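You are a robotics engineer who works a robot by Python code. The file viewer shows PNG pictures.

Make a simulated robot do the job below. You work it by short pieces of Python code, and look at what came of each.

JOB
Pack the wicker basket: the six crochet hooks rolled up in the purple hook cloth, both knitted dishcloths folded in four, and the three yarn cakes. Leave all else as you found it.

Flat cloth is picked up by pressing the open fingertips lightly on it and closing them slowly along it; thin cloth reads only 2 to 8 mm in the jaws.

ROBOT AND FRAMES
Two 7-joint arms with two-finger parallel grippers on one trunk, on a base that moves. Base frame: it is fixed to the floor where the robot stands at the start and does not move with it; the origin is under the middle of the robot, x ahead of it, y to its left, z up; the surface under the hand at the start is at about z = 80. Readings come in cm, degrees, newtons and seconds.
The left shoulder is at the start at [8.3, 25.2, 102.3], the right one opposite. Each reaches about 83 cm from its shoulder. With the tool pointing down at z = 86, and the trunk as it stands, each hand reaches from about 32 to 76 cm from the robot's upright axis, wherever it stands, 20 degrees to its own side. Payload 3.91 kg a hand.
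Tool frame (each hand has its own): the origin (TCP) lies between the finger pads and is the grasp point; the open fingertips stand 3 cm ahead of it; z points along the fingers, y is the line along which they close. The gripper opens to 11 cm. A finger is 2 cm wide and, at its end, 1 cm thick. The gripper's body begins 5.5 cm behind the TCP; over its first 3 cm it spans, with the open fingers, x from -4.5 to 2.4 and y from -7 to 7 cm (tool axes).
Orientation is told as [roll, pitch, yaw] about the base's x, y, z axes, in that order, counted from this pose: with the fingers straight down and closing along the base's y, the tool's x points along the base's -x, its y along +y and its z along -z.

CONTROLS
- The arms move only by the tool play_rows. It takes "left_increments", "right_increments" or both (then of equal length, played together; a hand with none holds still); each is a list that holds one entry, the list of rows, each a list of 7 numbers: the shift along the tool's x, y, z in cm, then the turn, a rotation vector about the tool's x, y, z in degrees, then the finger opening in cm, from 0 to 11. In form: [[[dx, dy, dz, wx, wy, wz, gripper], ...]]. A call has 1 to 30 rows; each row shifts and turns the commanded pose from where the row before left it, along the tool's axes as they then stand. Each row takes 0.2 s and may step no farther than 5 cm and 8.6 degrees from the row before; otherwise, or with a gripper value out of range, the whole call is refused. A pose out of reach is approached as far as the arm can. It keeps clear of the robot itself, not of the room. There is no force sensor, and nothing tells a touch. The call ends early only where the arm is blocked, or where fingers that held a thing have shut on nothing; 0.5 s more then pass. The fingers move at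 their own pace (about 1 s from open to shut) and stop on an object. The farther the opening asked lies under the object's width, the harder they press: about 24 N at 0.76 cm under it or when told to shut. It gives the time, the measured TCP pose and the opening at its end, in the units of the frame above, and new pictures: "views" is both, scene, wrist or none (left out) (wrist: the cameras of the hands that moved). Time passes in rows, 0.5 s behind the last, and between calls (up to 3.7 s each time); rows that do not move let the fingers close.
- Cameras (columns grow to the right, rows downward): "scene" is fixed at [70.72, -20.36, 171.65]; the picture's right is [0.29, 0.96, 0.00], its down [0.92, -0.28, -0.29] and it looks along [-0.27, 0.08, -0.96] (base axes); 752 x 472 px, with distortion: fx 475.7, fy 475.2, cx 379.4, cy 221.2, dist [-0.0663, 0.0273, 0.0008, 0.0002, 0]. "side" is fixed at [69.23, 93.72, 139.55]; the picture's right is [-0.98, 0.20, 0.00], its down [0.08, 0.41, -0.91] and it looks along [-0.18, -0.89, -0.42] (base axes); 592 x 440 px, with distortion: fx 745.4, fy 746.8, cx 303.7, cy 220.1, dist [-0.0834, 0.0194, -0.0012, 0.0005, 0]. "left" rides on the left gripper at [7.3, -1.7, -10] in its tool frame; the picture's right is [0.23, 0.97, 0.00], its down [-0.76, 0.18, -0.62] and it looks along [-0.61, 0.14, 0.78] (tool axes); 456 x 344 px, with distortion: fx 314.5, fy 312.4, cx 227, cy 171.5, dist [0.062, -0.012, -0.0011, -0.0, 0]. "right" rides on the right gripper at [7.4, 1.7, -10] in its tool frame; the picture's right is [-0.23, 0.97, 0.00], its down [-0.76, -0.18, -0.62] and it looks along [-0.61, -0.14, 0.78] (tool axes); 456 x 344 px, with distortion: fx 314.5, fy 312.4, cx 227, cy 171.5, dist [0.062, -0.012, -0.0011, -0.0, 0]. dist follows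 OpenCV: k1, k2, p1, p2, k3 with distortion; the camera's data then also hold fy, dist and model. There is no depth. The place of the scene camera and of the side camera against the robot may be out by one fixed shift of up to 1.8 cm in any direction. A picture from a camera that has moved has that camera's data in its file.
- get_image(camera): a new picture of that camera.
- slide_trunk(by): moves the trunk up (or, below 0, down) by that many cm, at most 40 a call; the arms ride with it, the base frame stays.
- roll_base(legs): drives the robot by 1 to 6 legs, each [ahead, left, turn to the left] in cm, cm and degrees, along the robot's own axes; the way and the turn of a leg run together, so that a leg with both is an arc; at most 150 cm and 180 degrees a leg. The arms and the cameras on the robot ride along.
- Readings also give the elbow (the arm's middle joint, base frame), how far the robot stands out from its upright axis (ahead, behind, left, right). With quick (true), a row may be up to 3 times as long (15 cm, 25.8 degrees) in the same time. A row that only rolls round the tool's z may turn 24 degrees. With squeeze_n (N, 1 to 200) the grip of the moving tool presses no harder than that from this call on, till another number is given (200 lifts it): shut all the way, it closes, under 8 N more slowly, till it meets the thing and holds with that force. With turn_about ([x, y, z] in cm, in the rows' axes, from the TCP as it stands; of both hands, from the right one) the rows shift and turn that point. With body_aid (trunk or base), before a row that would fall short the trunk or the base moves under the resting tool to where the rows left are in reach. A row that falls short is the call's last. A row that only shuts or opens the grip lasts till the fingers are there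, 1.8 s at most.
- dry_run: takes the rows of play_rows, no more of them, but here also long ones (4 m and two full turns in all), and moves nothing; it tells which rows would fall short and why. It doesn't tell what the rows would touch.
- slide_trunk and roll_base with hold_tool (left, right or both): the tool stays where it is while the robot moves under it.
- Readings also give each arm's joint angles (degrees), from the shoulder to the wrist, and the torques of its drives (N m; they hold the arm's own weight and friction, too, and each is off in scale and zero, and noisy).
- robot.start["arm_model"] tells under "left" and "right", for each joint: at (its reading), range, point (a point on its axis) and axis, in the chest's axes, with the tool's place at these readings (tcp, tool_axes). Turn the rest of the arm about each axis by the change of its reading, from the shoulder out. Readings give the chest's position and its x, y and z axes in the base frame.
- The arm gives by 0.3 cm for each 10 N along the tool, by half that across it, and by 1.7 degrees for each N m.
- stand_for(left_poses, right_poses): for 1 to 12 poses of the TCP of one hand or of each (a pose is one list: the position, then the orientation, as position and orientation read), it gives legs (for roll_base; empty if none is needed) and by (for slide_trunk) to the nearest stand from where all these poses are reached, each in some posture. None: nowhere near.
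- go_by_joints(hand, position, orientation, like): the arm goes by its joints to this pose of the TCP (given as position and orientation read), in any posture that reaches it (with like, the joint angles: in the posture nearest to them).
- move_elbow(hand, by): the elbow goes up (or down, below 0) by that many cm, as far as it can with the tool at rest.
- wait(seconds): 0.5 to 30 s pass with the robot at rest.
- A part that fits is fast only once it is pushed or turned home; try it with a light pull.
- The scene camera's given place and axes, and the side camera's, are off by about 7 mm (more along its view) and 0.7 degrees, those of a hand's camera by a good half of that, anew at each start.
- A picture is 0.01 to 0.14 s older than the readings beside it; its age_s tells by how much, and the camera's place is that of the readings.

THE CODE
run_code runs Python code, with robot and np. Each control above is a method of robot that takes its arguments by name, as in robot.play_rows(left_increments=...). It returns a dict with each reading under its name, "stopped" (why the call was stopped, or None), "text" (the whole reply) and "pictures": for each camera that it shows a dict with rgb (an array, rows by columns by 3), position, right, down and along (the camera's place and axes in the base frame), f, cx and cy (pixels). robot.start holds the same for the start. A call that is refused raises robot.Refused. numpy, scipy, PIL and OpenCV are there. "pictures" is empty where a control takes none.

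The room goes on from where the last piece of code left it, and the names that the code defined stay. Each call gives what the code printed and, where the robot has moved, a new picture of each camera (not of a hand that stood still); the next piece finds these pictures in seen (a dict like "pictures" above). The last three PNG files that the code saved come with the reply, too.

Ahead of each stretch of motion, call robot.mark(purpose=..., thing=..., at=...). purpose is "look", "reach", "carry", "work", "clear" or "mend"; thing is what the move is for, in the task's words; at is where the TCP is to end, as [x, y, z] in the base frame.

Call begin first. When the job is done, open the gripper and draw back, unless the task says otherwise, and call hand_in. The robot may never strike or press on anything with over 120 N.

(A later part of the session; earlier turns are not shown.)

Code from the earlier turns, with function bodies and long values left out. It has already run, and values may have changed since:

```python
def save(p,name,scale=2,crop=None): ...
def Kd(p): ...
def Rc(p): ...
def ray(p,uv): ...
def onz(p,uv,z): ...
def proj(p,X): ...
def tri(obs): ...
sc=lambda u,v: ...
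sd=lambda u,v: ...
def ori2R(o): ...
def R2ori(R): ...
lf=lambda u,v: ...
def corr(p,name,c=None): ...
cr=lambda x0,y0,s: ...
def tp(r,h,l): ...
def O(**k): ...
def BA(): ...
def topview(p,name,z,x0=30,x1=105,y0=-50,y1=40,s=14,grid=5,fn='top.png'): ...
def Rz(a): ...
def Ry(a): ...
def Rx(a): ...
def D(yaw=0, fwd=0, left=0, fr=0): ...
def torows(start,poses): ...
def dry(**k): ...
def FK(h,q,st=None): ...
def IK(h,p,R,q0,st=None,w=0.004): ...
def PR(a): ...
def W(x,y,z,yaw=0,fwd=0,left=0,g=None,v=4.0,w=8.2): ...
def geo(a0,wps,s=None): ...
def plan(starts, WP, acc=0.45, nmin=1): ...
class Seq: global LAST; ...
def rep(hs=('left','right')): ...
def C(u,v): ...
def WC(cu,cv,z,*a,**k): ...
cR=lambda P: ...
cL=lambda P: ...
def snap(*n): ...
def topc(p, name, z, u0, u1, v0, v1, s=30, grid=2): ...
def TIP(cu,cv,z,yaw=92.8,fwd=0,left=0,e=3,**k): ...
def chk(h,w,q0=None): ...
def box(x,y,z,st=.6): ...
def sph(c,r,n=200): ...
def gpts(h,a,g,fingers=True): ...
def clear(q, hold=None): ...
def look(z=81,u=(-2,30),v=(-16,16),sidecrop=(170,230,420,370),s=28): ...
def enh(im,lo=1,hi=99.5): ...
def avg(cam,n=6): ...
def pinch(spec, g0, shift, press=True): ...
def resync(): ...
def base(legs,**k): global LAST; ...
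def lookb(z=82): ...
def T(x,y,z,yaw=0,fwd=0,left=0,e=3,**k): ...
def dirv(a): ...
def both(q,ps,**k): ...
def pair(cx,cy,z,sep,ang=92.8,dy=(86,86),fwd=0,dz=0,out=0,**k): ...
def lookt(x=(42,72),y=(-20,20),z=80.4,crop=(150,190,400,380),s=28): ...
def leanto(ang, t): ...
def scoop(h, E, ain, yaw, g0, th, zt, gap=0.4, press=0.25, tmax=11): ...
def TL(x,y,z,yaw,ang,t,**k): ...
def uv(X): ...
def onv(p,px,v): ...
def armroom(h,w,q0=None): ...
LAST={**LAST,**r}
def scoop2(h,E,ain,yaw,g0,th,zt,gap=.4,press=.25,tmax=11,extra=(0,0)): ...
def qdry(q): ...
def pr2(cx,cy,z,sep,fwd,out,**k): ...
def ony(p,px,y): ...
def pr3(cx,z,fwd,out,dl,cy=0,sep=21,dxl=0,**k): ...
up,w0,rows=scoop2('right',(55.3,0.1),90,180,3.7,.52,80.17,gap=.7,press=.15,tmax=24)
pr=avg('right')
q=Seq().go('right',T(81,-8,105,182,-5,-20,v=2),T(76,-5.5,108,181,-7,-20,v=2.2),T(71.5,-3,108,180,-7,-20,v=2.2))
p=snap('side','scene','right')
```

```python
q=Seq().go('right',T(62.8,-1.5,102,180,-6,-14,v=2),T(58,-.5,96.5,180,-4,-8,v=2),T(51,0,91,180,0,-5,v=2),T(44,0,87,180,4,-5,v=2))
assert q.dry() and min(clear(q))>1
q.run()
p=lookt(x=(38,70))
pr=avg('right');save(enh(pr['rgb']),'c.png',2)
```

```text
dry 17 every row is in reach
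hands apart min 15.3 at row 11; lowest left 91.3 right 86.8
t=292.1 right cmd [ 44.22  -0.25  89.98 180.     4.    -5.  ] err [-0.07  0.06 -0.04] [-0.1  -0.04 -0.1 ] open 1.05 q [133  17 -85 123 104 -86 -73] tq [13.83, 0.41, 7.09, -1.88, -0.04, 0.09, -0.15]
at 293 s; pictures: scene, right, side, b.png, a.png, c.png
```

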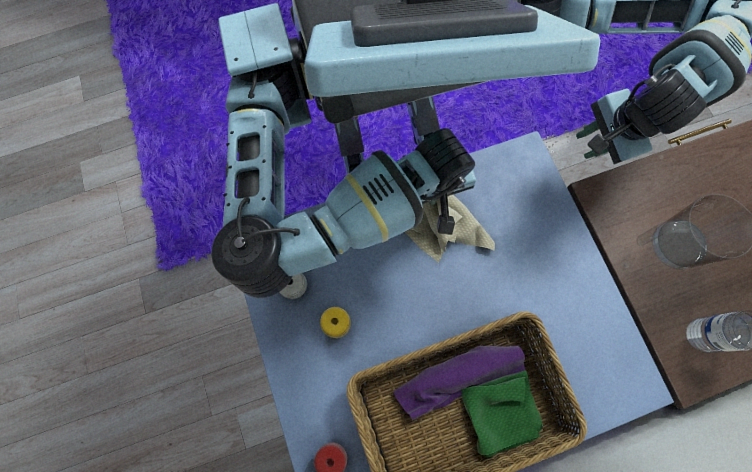

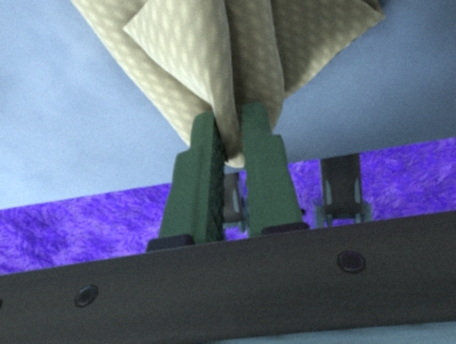

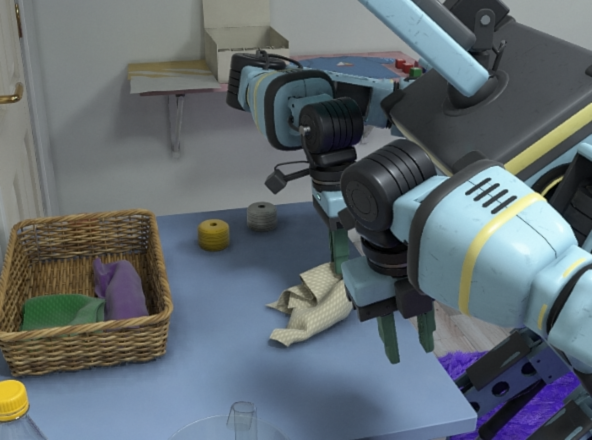

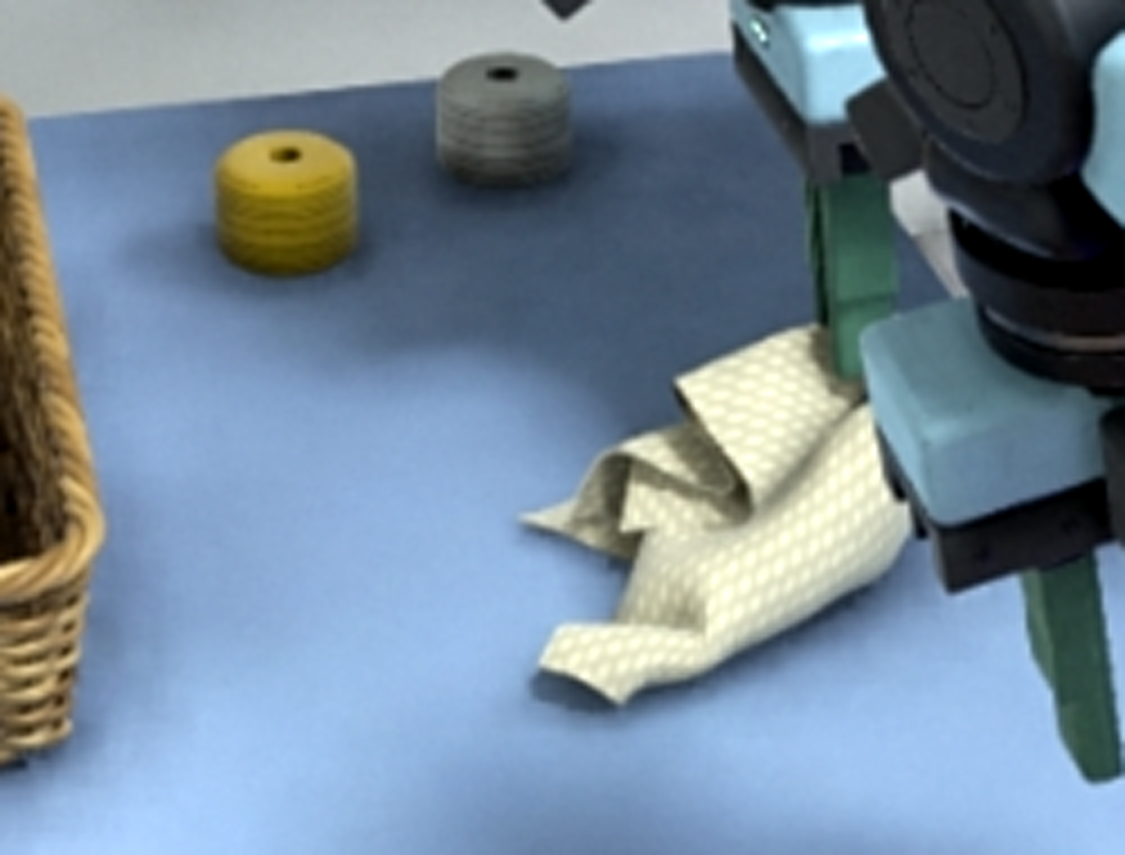

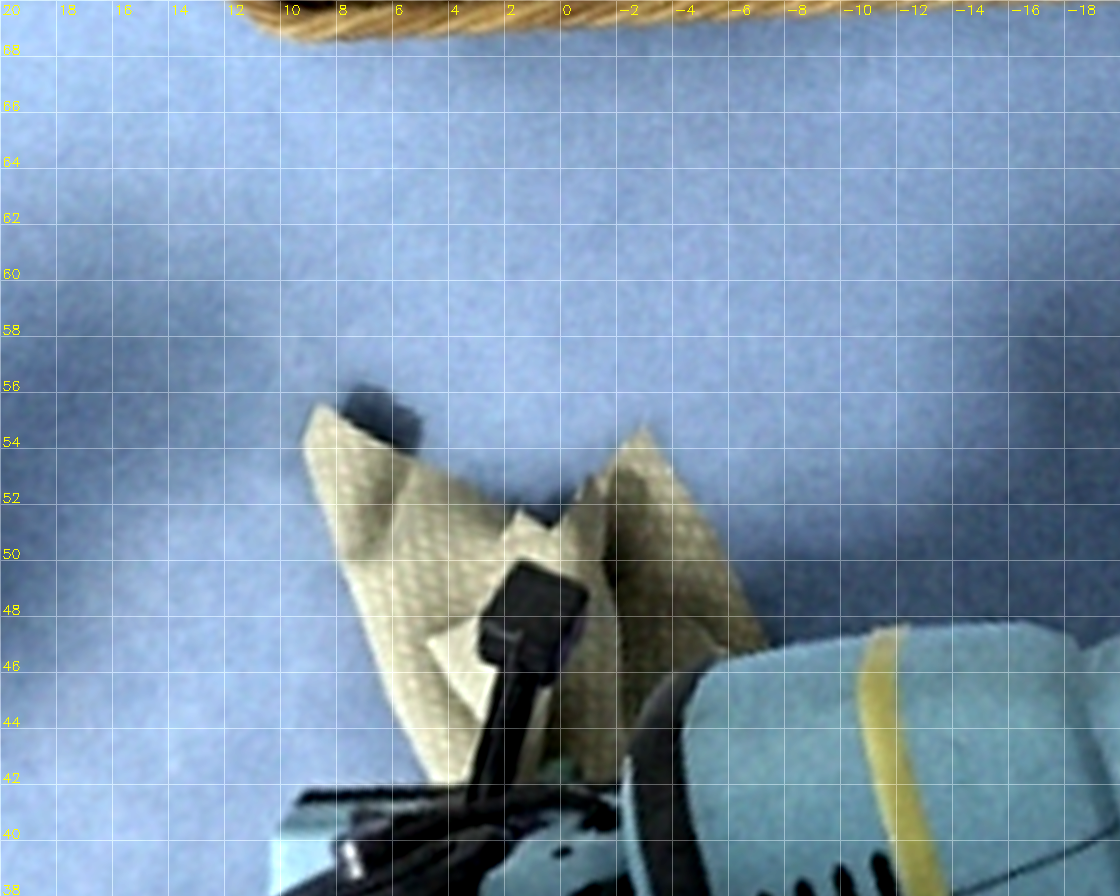

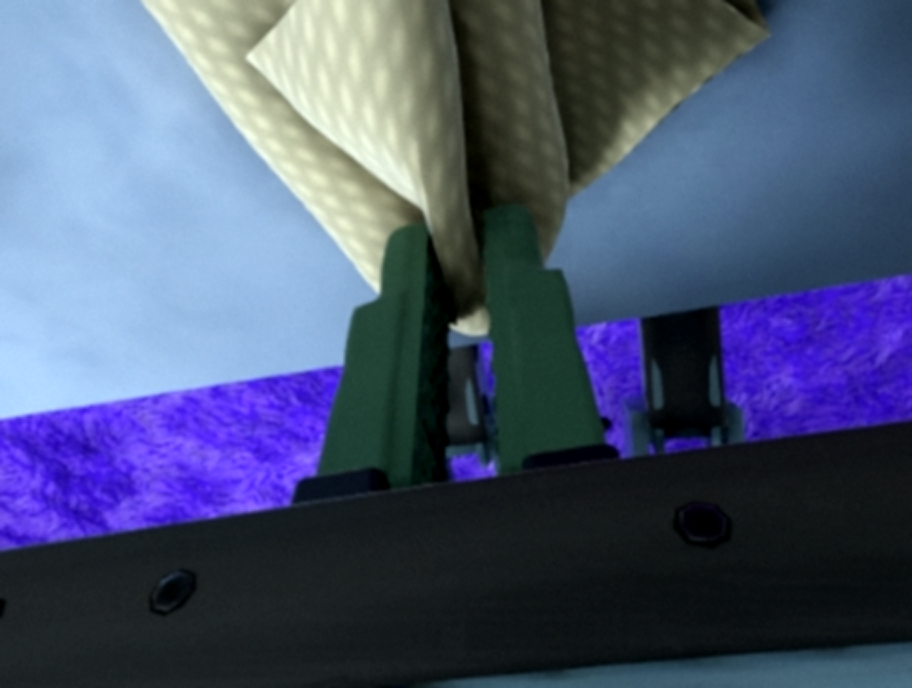

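```python
q=Seq().go('right',T(43,0,85,180,5,-5,v=1.2)).ramp('right',[2.2,3.6]).go('right',T(43.5,-1,89.5,180,5,-8,v=1.8),T(50,-9,91,180,2,-15,v=3),T(54,-11,90,180,0,-18,v=3))
assert q.dry() and min(clear(q))>1
q.run()
p=lookt(x=(34,66))
pr=avg('right');save(enh(pr['rgb']),'c.png',2)
```

```text
dry 15 every row is in reach
hands apart min 16.1 at row 0; lowest left 91.3 right 84.7
t=300.9 right cmd [ 54.05 -11.93  92.85 180.    -0.   -18.  ] err [-0.09 -0.   -0.1 ] [-0.08  0.33 -0.14] open 3.55 q [ 127   45  -77  121  104  -85 -102] tq [14.68, -0.23, 7.64, -0.97, -0.07, 0.24, -0.11]
at 302 s; pictures: scene, right, side, b.png, a.png, c.png
```

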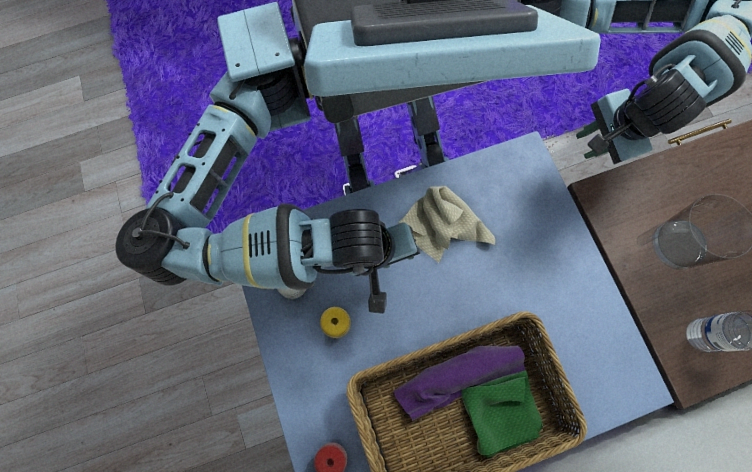

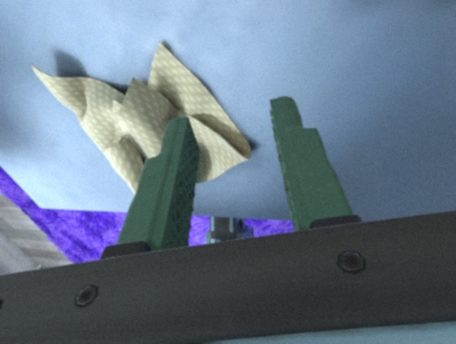

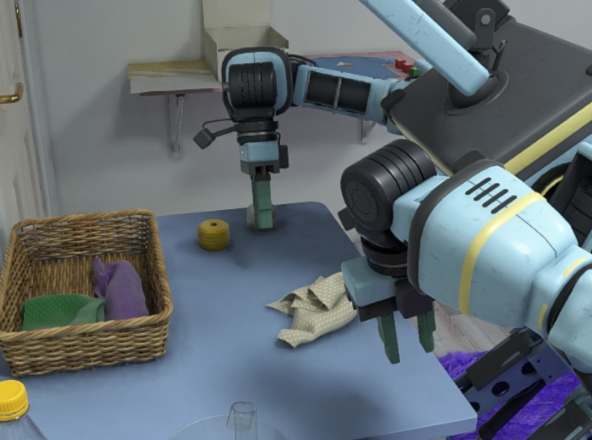

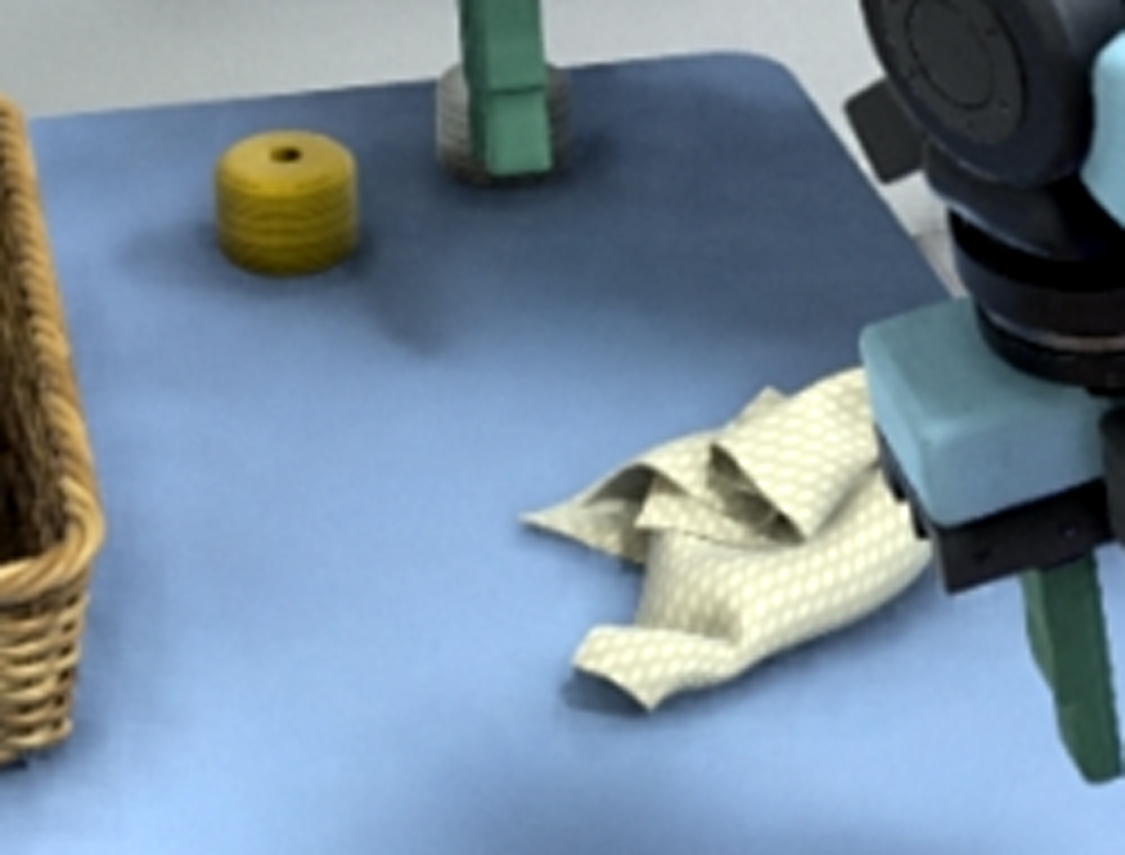

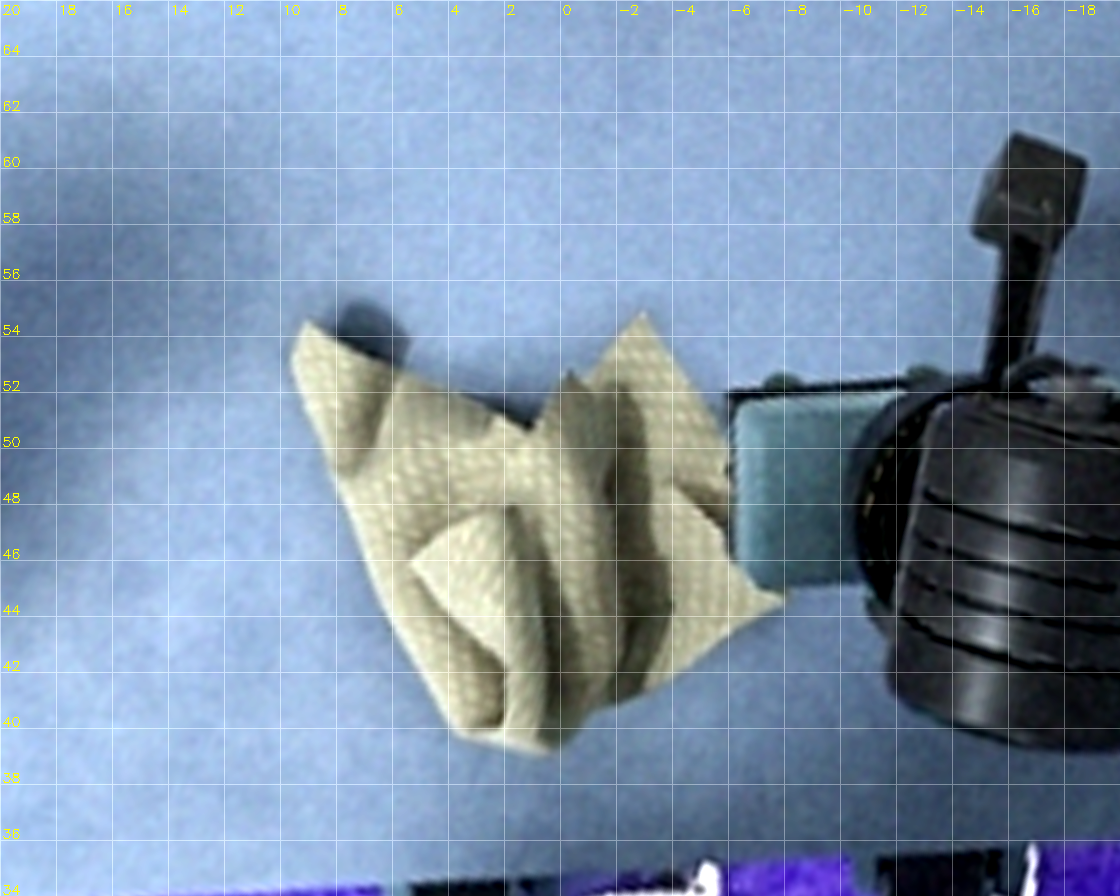

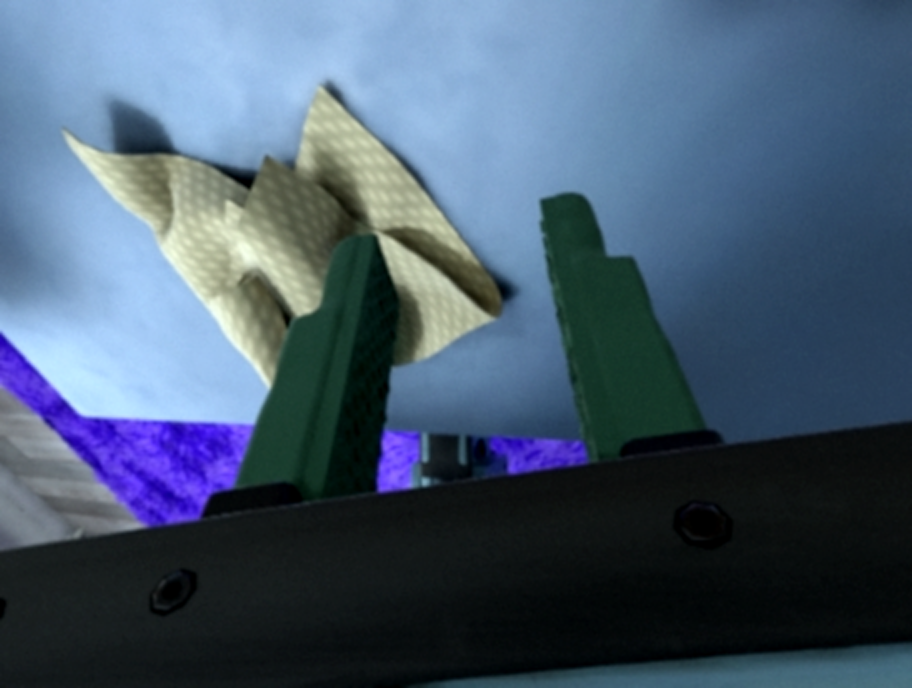

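```python
ps={k:avg(k,8) for k in ['side','scene','right']};S=corr(ps['side'],'side');Sc=corr(ps['scene'],'scene');Rw=corr(ps['right'],'right')
save(enh(ps['scene']['rgb'][175:275,390:505]),'a.png',9)
save(enh(ps['side']['rgb'][265:355,255:365]),'b.png',10)
save(enh(ps['right']['rgb'][30:200,20:270]),'c.png',4.5)
print('R',tri([(S,(265.5,305.3)),(Rw,(161,42.5))]),tri([(Sc,proj(Sc,[54.8,-3,80.4])[0]),(Rw,(161,42.5))]))
for sp in [(277.5,337.7),(294.4,347.3),(282,329.5)]:
    print(sp,tri([(S,sp),(Rw,(31.5,64.5))]),tri([(S,sp),(Sc,proj(Sc,[54.5,9.1,80.4])[0])]),tri([(S,sp),(Sc,proj(Sc,[53,9.6,80.4])[0])]))
```

```text
R (array([54.89, -2.69, 80.46]), [0.16, 0.16]) (array([55.05, -3.07, 80.98]), [0.15, 0.15])
(277.5, 337.7) (array([54.96,  8.79, 82.08]), [0.16, 0.16]) (array([54.78,  8.6 , 81.99]), [0.01, 0.01]) (array([54.12,  8.92, 82.34]), [0.72, 0.72])
(294.4, 347.3) (array([53.73, 10.41, 81.05]), [1.03, 1.03]) (array([53.5 ,  9.22, 80.38]), [0.99, 0.99]) (array([52.82,  9.53, 80.7 ]), [0.24, 0.24])
(282, 329.5) (array([54.66,  8.11, 82.74]), [0.64, 0.64]) (array([54.52,  8.33, 83.  ]), [0.44, 0.44]) (array([53.86,  8.64, 83.33]), [0.28, 0.28])
at 302 s; pictures: a.png, b.png, c.png
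```

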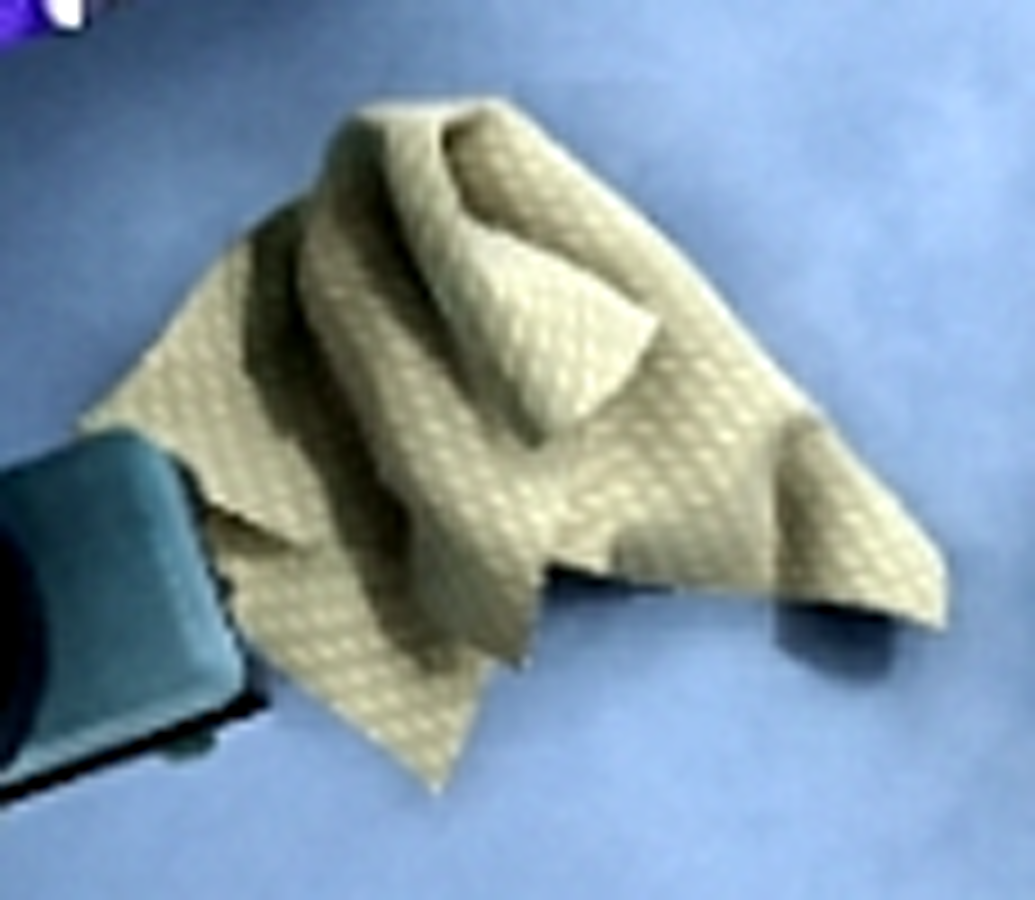

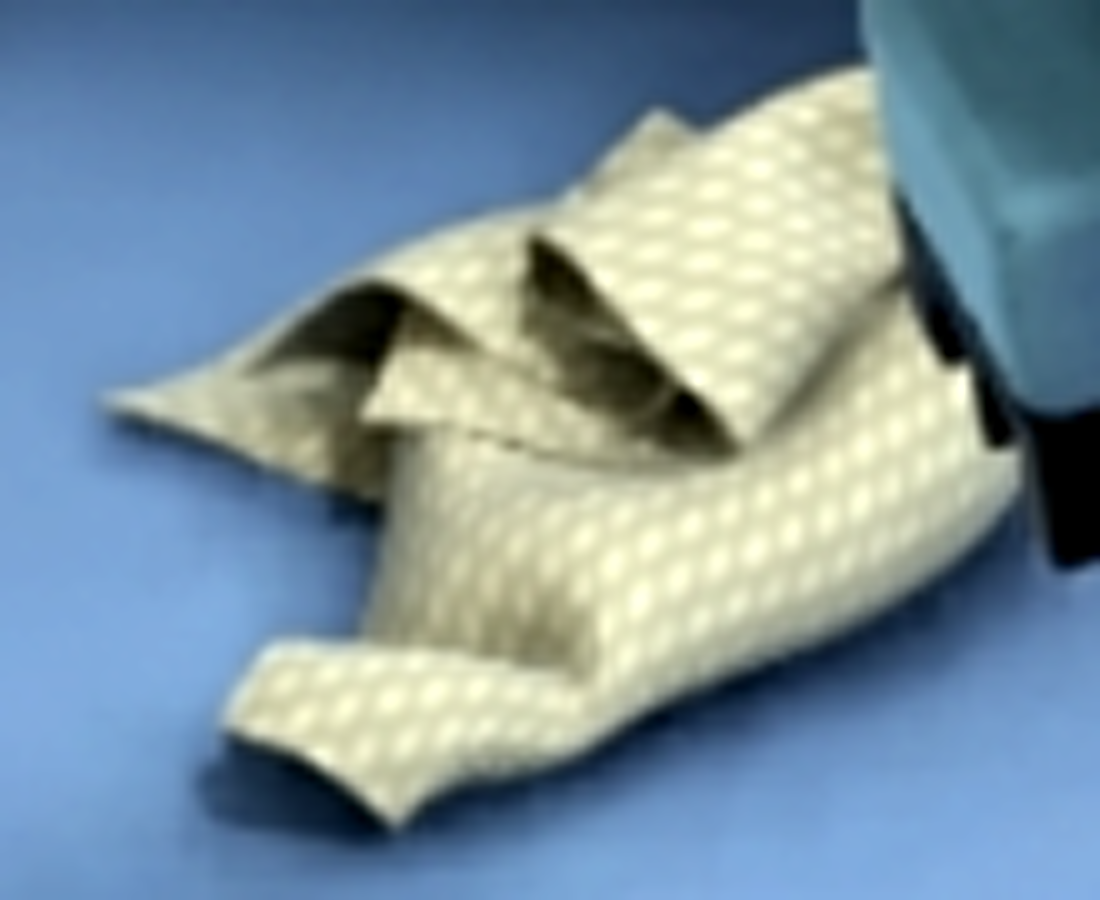

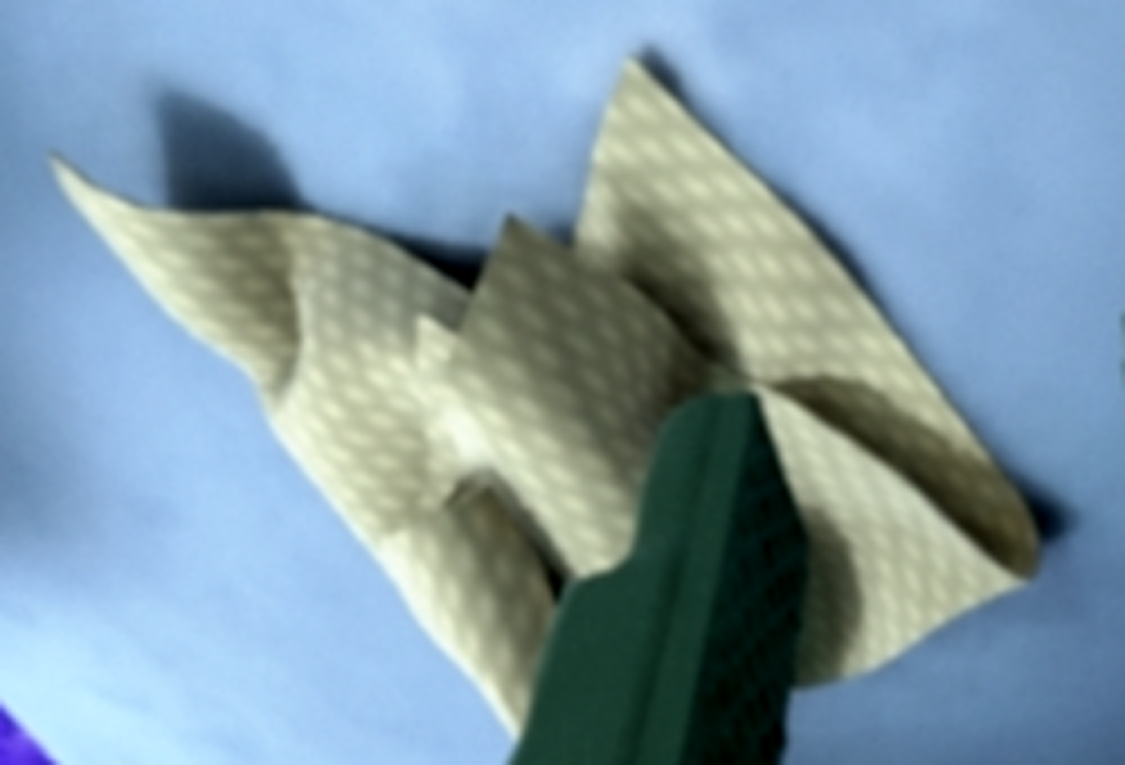

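```python
for px in [(575,245),(605,130),(632,57),(720,150),(830,260),(512,213)]:
    p_=(20+px[0]/4.5-.4,30+px[1]/4.5-.4);print(px,onz(Rw,p_,80.4).round(2),onz(Rw,p_,82).round(2))
up,w0,rows=scoop2('right',(54.95,-2.85),178,88,3.7,.18,80.12,gap=.7,press=.2,tmax=7)
print(w0['a'],rows[-1])
up['a'][2]+=1.5
q=Seq().go('right',T(54.5,-5.5,87.5,125,2,-8,g=3.7,v=2.5,w=8.3),up,w0)
assert q.dry() and min(clear(q))>1
robot.mark(purpose='mend',thing='beige dishcloth',at=w0['a'][:3].round(1).tolist())
q.run()
pr=avg('right');save(enh(pr['rgb']),'c.png',2.4)
p=snap('side');save(enh(p['side']['rgb'][265:355,245:365]),'b.png',9)
```

```text
(575, 245) [51.97 -0.05 80.4 ] [52.67 -1.27 82.  ]
(605, 130) [53.96 -1.59 80.4 ] [54.51 -2.69 82.  ]
(632, 57) [55.06 -2.6  80.4 ] [55.53 -3.62 82.  ]
(720, 150) [53.41 -3.63 80.4 ] [54.   -4.57 82.  ]
(830, 260) [51.3  -5.04 80.4 ] [52.05 -5.88 82.  ]
(512, 213) [52.68  0.99 80.4 ] [53.33 -0.31 82.  ]
[53.92 -2.81 83.02 88.    2.28 -0.19] (array([52.57, -2.77, 83.03, 88.  ,  6.98, -0.59]), 0.0)
dry 18 every row is in reach
hands apart min 18.6 at row 13; lowest left 91.3 right 79.9
t=306.3 right cmd [53.92 -2.81 83.02 88.    2.28 -0.19] err [-0.1  -0.01  0.16] [0.2 0.  0. ] open 3.55 q [130  20 -97 110  96 -83   1] tq [13.96, 0.57, 6.17, -0.42, -0.1, 0.14, -0.05]
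at 306 s; pictures: scene, right, side, c.png, b.png
```

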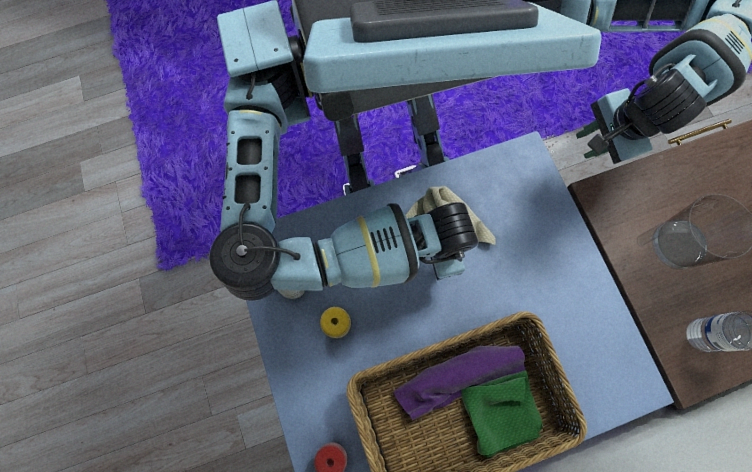

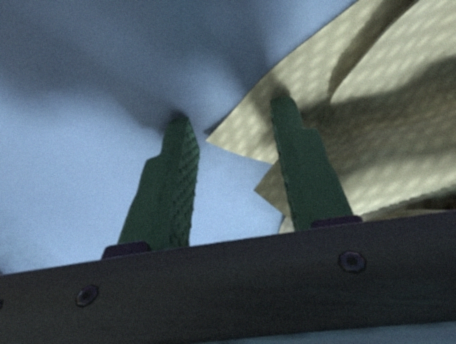

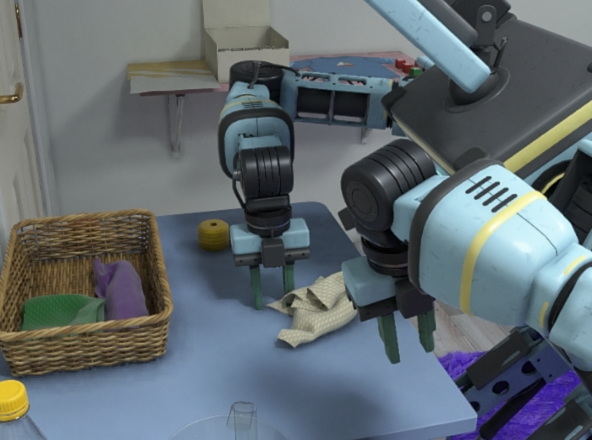

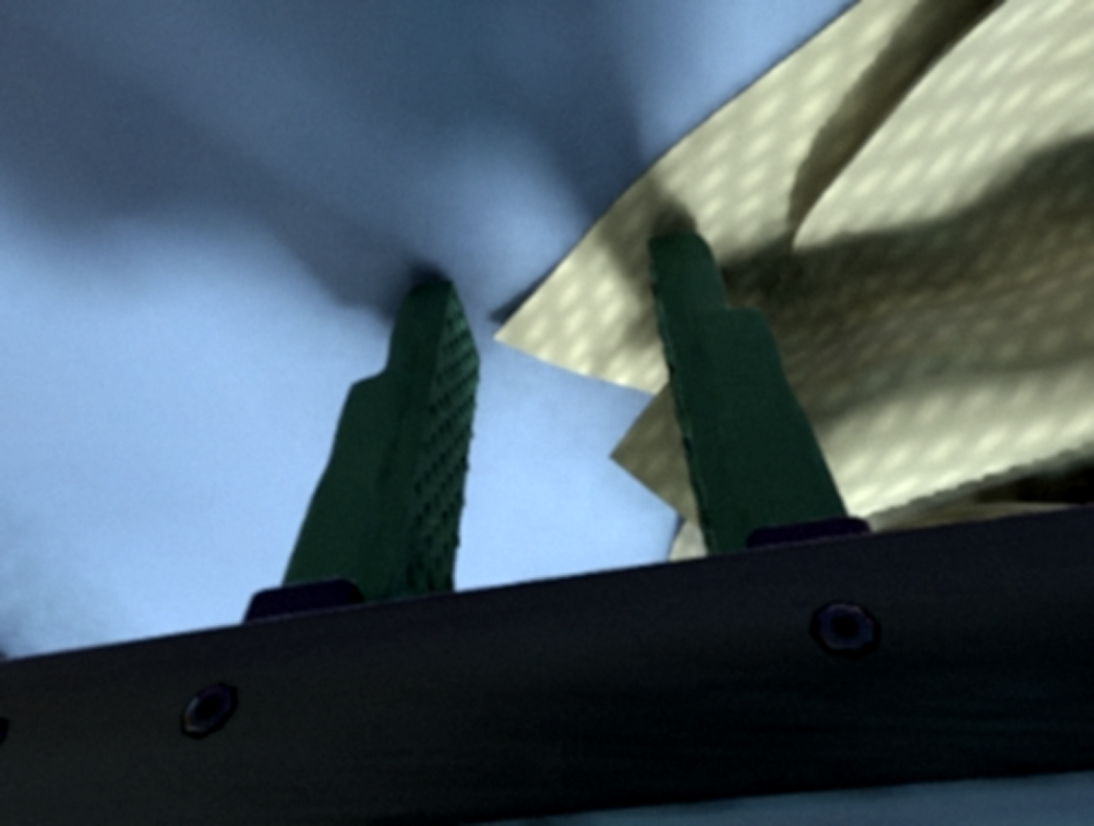

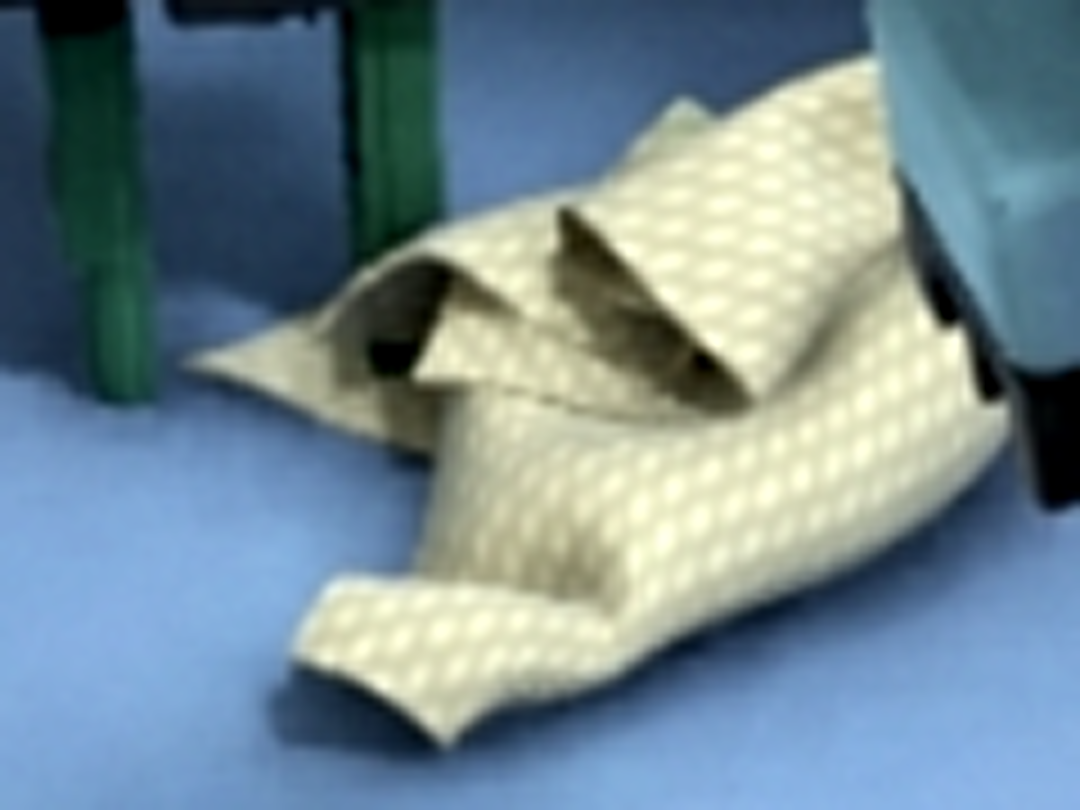

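```python
up,w0,rows=scoop2('right',(54.95,-2.85),178,88,3.55,.13,80.1,gap=.55,press=.22,tmax=5)
q=Seq();q.r['right']=rows
q.run(squeeze_n=24)
pr=avg('right');save(enh(pr['rgb']),'c.png',2.4)
assert LAST['right_opening']>0.1
q=Seq().go('right',T(53.3,-4.5,82,88,5,-3,v=1.2),T(55,-9,84.5,90,4,-10,v=2),T(56,-13,86,90,4,-15,v=2))
assert q.dry() and min(clear(q))>1
q.run()
p=lookt(x=(34,66))
```

```text
t=308.6 right cmd [52.46 -2.76 82.97 88.    4.98 -0.42] err [-0.04  0.05  0.24] [ 0.3  -0.01 -0.18] open 0.19 q [129  20 -96 110  98 -84   2] tq [13.59, 0.22, 5.47, -0.33, -0.01, -0.13, -0.08]
dry 9 every row is in reach
hands apart min 19.4 at row 0; lowest left 91.3 right 80.4
t=311.0 right cmd [ 56.24 -13.77  88.89  90.     4.   -15.  ] err [-0.08  0.02 -0.04] [-0.04 -0.08 -0.06] open 0.19 q [128  45 -87 115 104 -81 -19] tq [14.83, -0.86, 7.66, -1.08, 0.08, 0.1, -0.1]
at 311 s; pictures: scene, right, side, c.png, b.png, a.png
```

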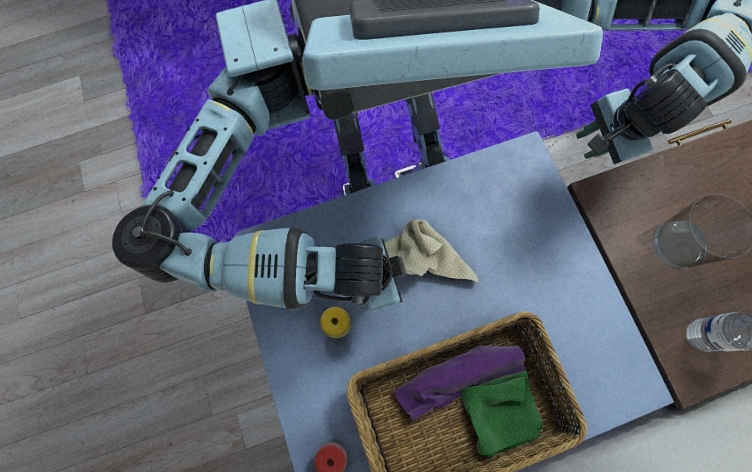

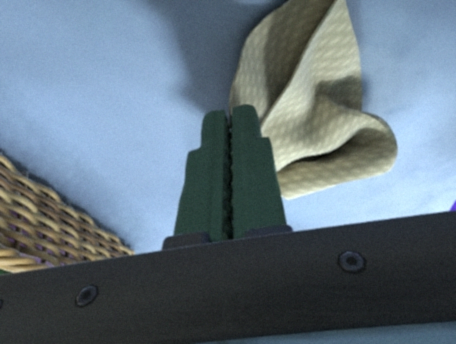

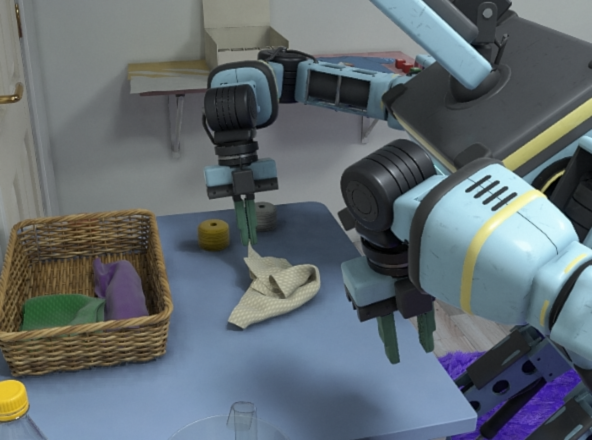

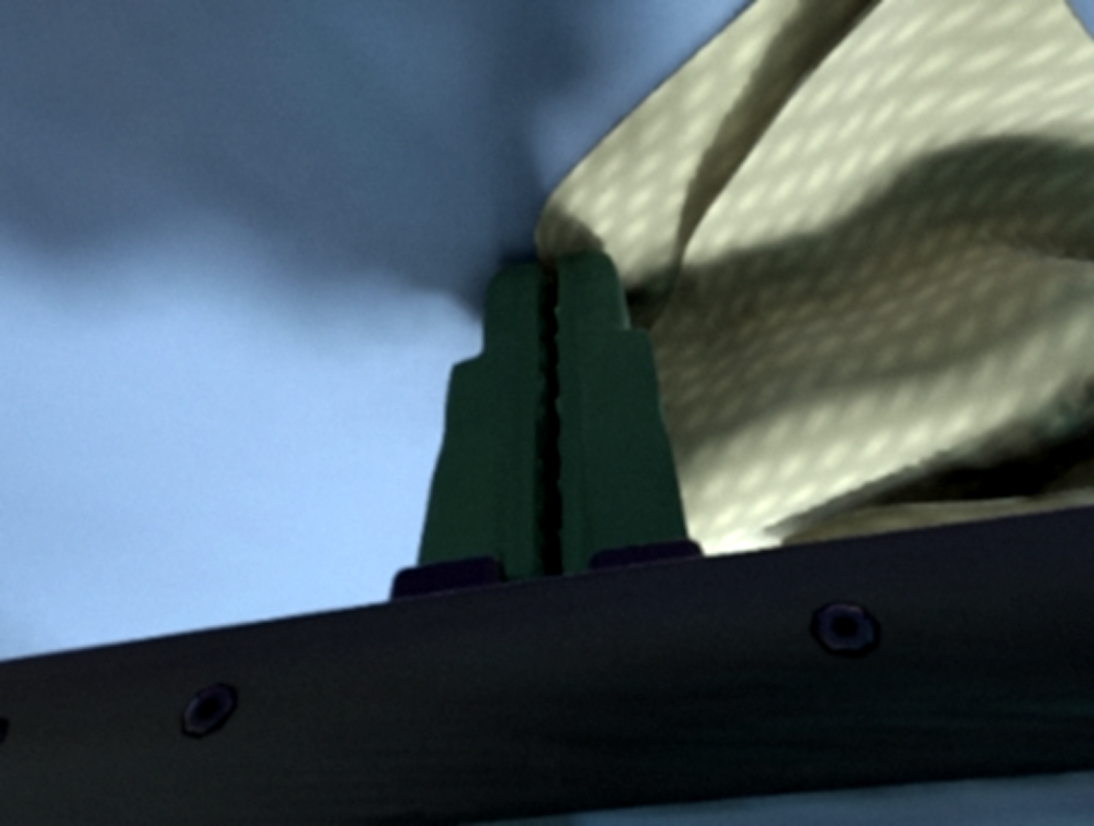

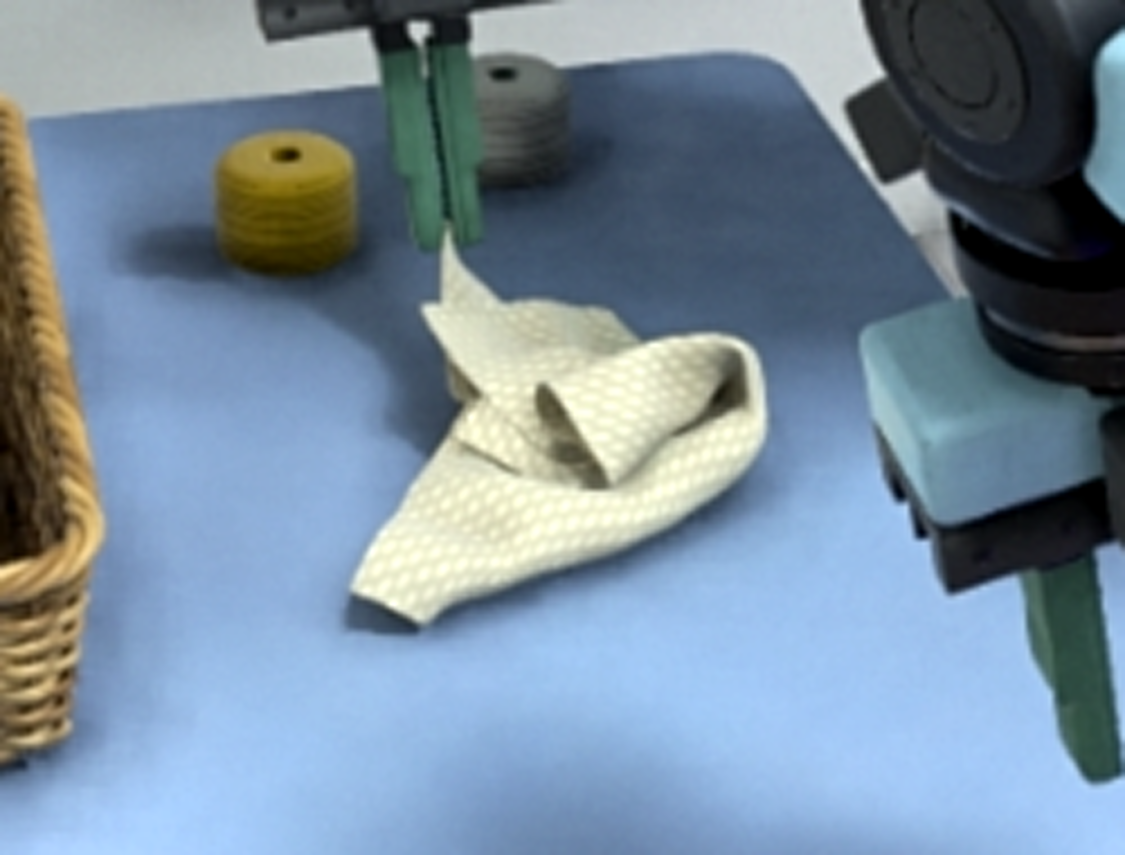

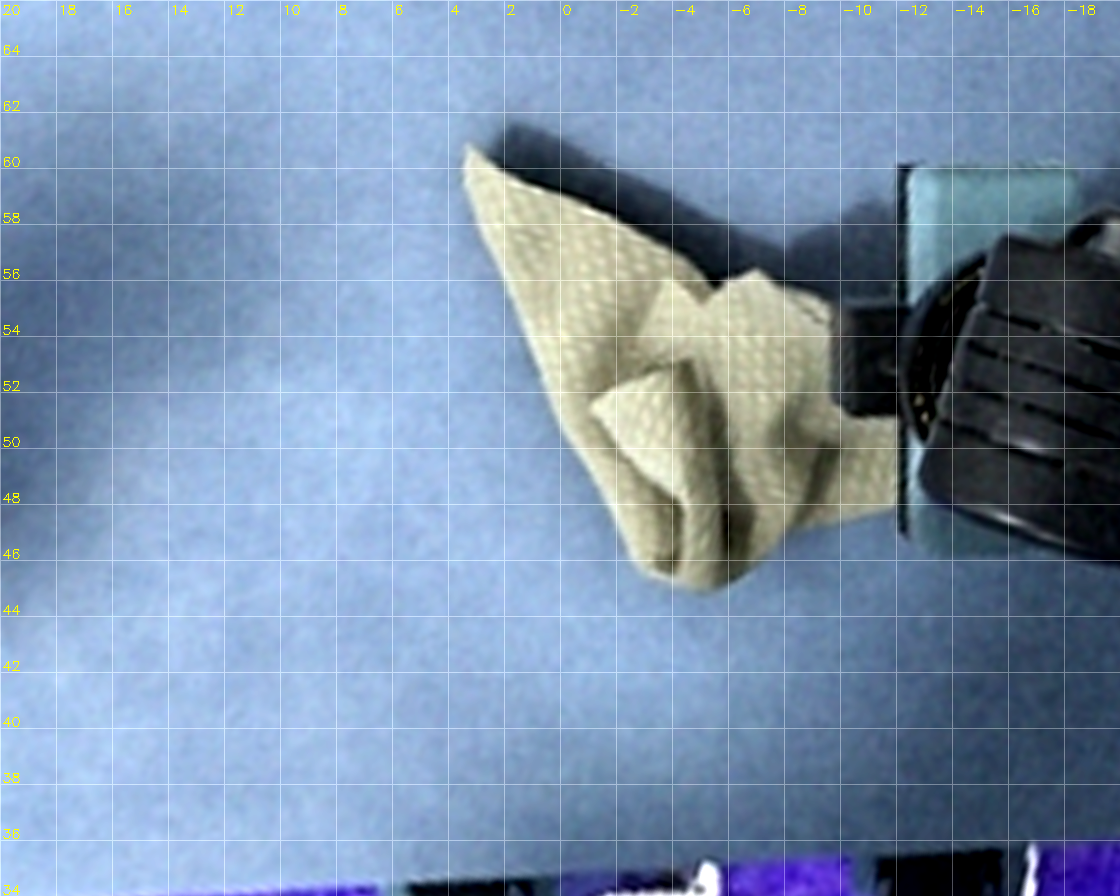

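```python
q=Seq().go('right',T(57,-11,94,90,0,-15,v=2.5),T(59.5,-6,103,90,-4,-15,v=2.5),T(61,-3,109,90,-6,-16,v=2.5))
assert q.dry() and min(clear(q))>1
q.run()
p=snap('side','scene','right')
save(enh(p['side']['rgb'][80:380,120:360]),'a.png',3.5);save(enh(p['right']['rgb']),'c.png',2);save(enh(p['scene']['rgb'][180:340,380:560]),'b.png',5)
```

```text
dry 12 every row is in reach
hands apart min 25.3 at row 11; lowest left 91.3 right 86.5
t=313.9 right cmd [ 60.74  -3.84 111.87  90.    -6.   -16.  ] err [-0.06  0.01 -0.06] [ 0.11 -0.06 -0.04] open 0.19 q [150  22 -76  86 114 -96 -19] tq [16.18, 0.65, 6.63, -2.48, 0.0, 0.34, -0.05]
at 314 s; pictures: scene, right, side, a.png, c.png, b.png
```

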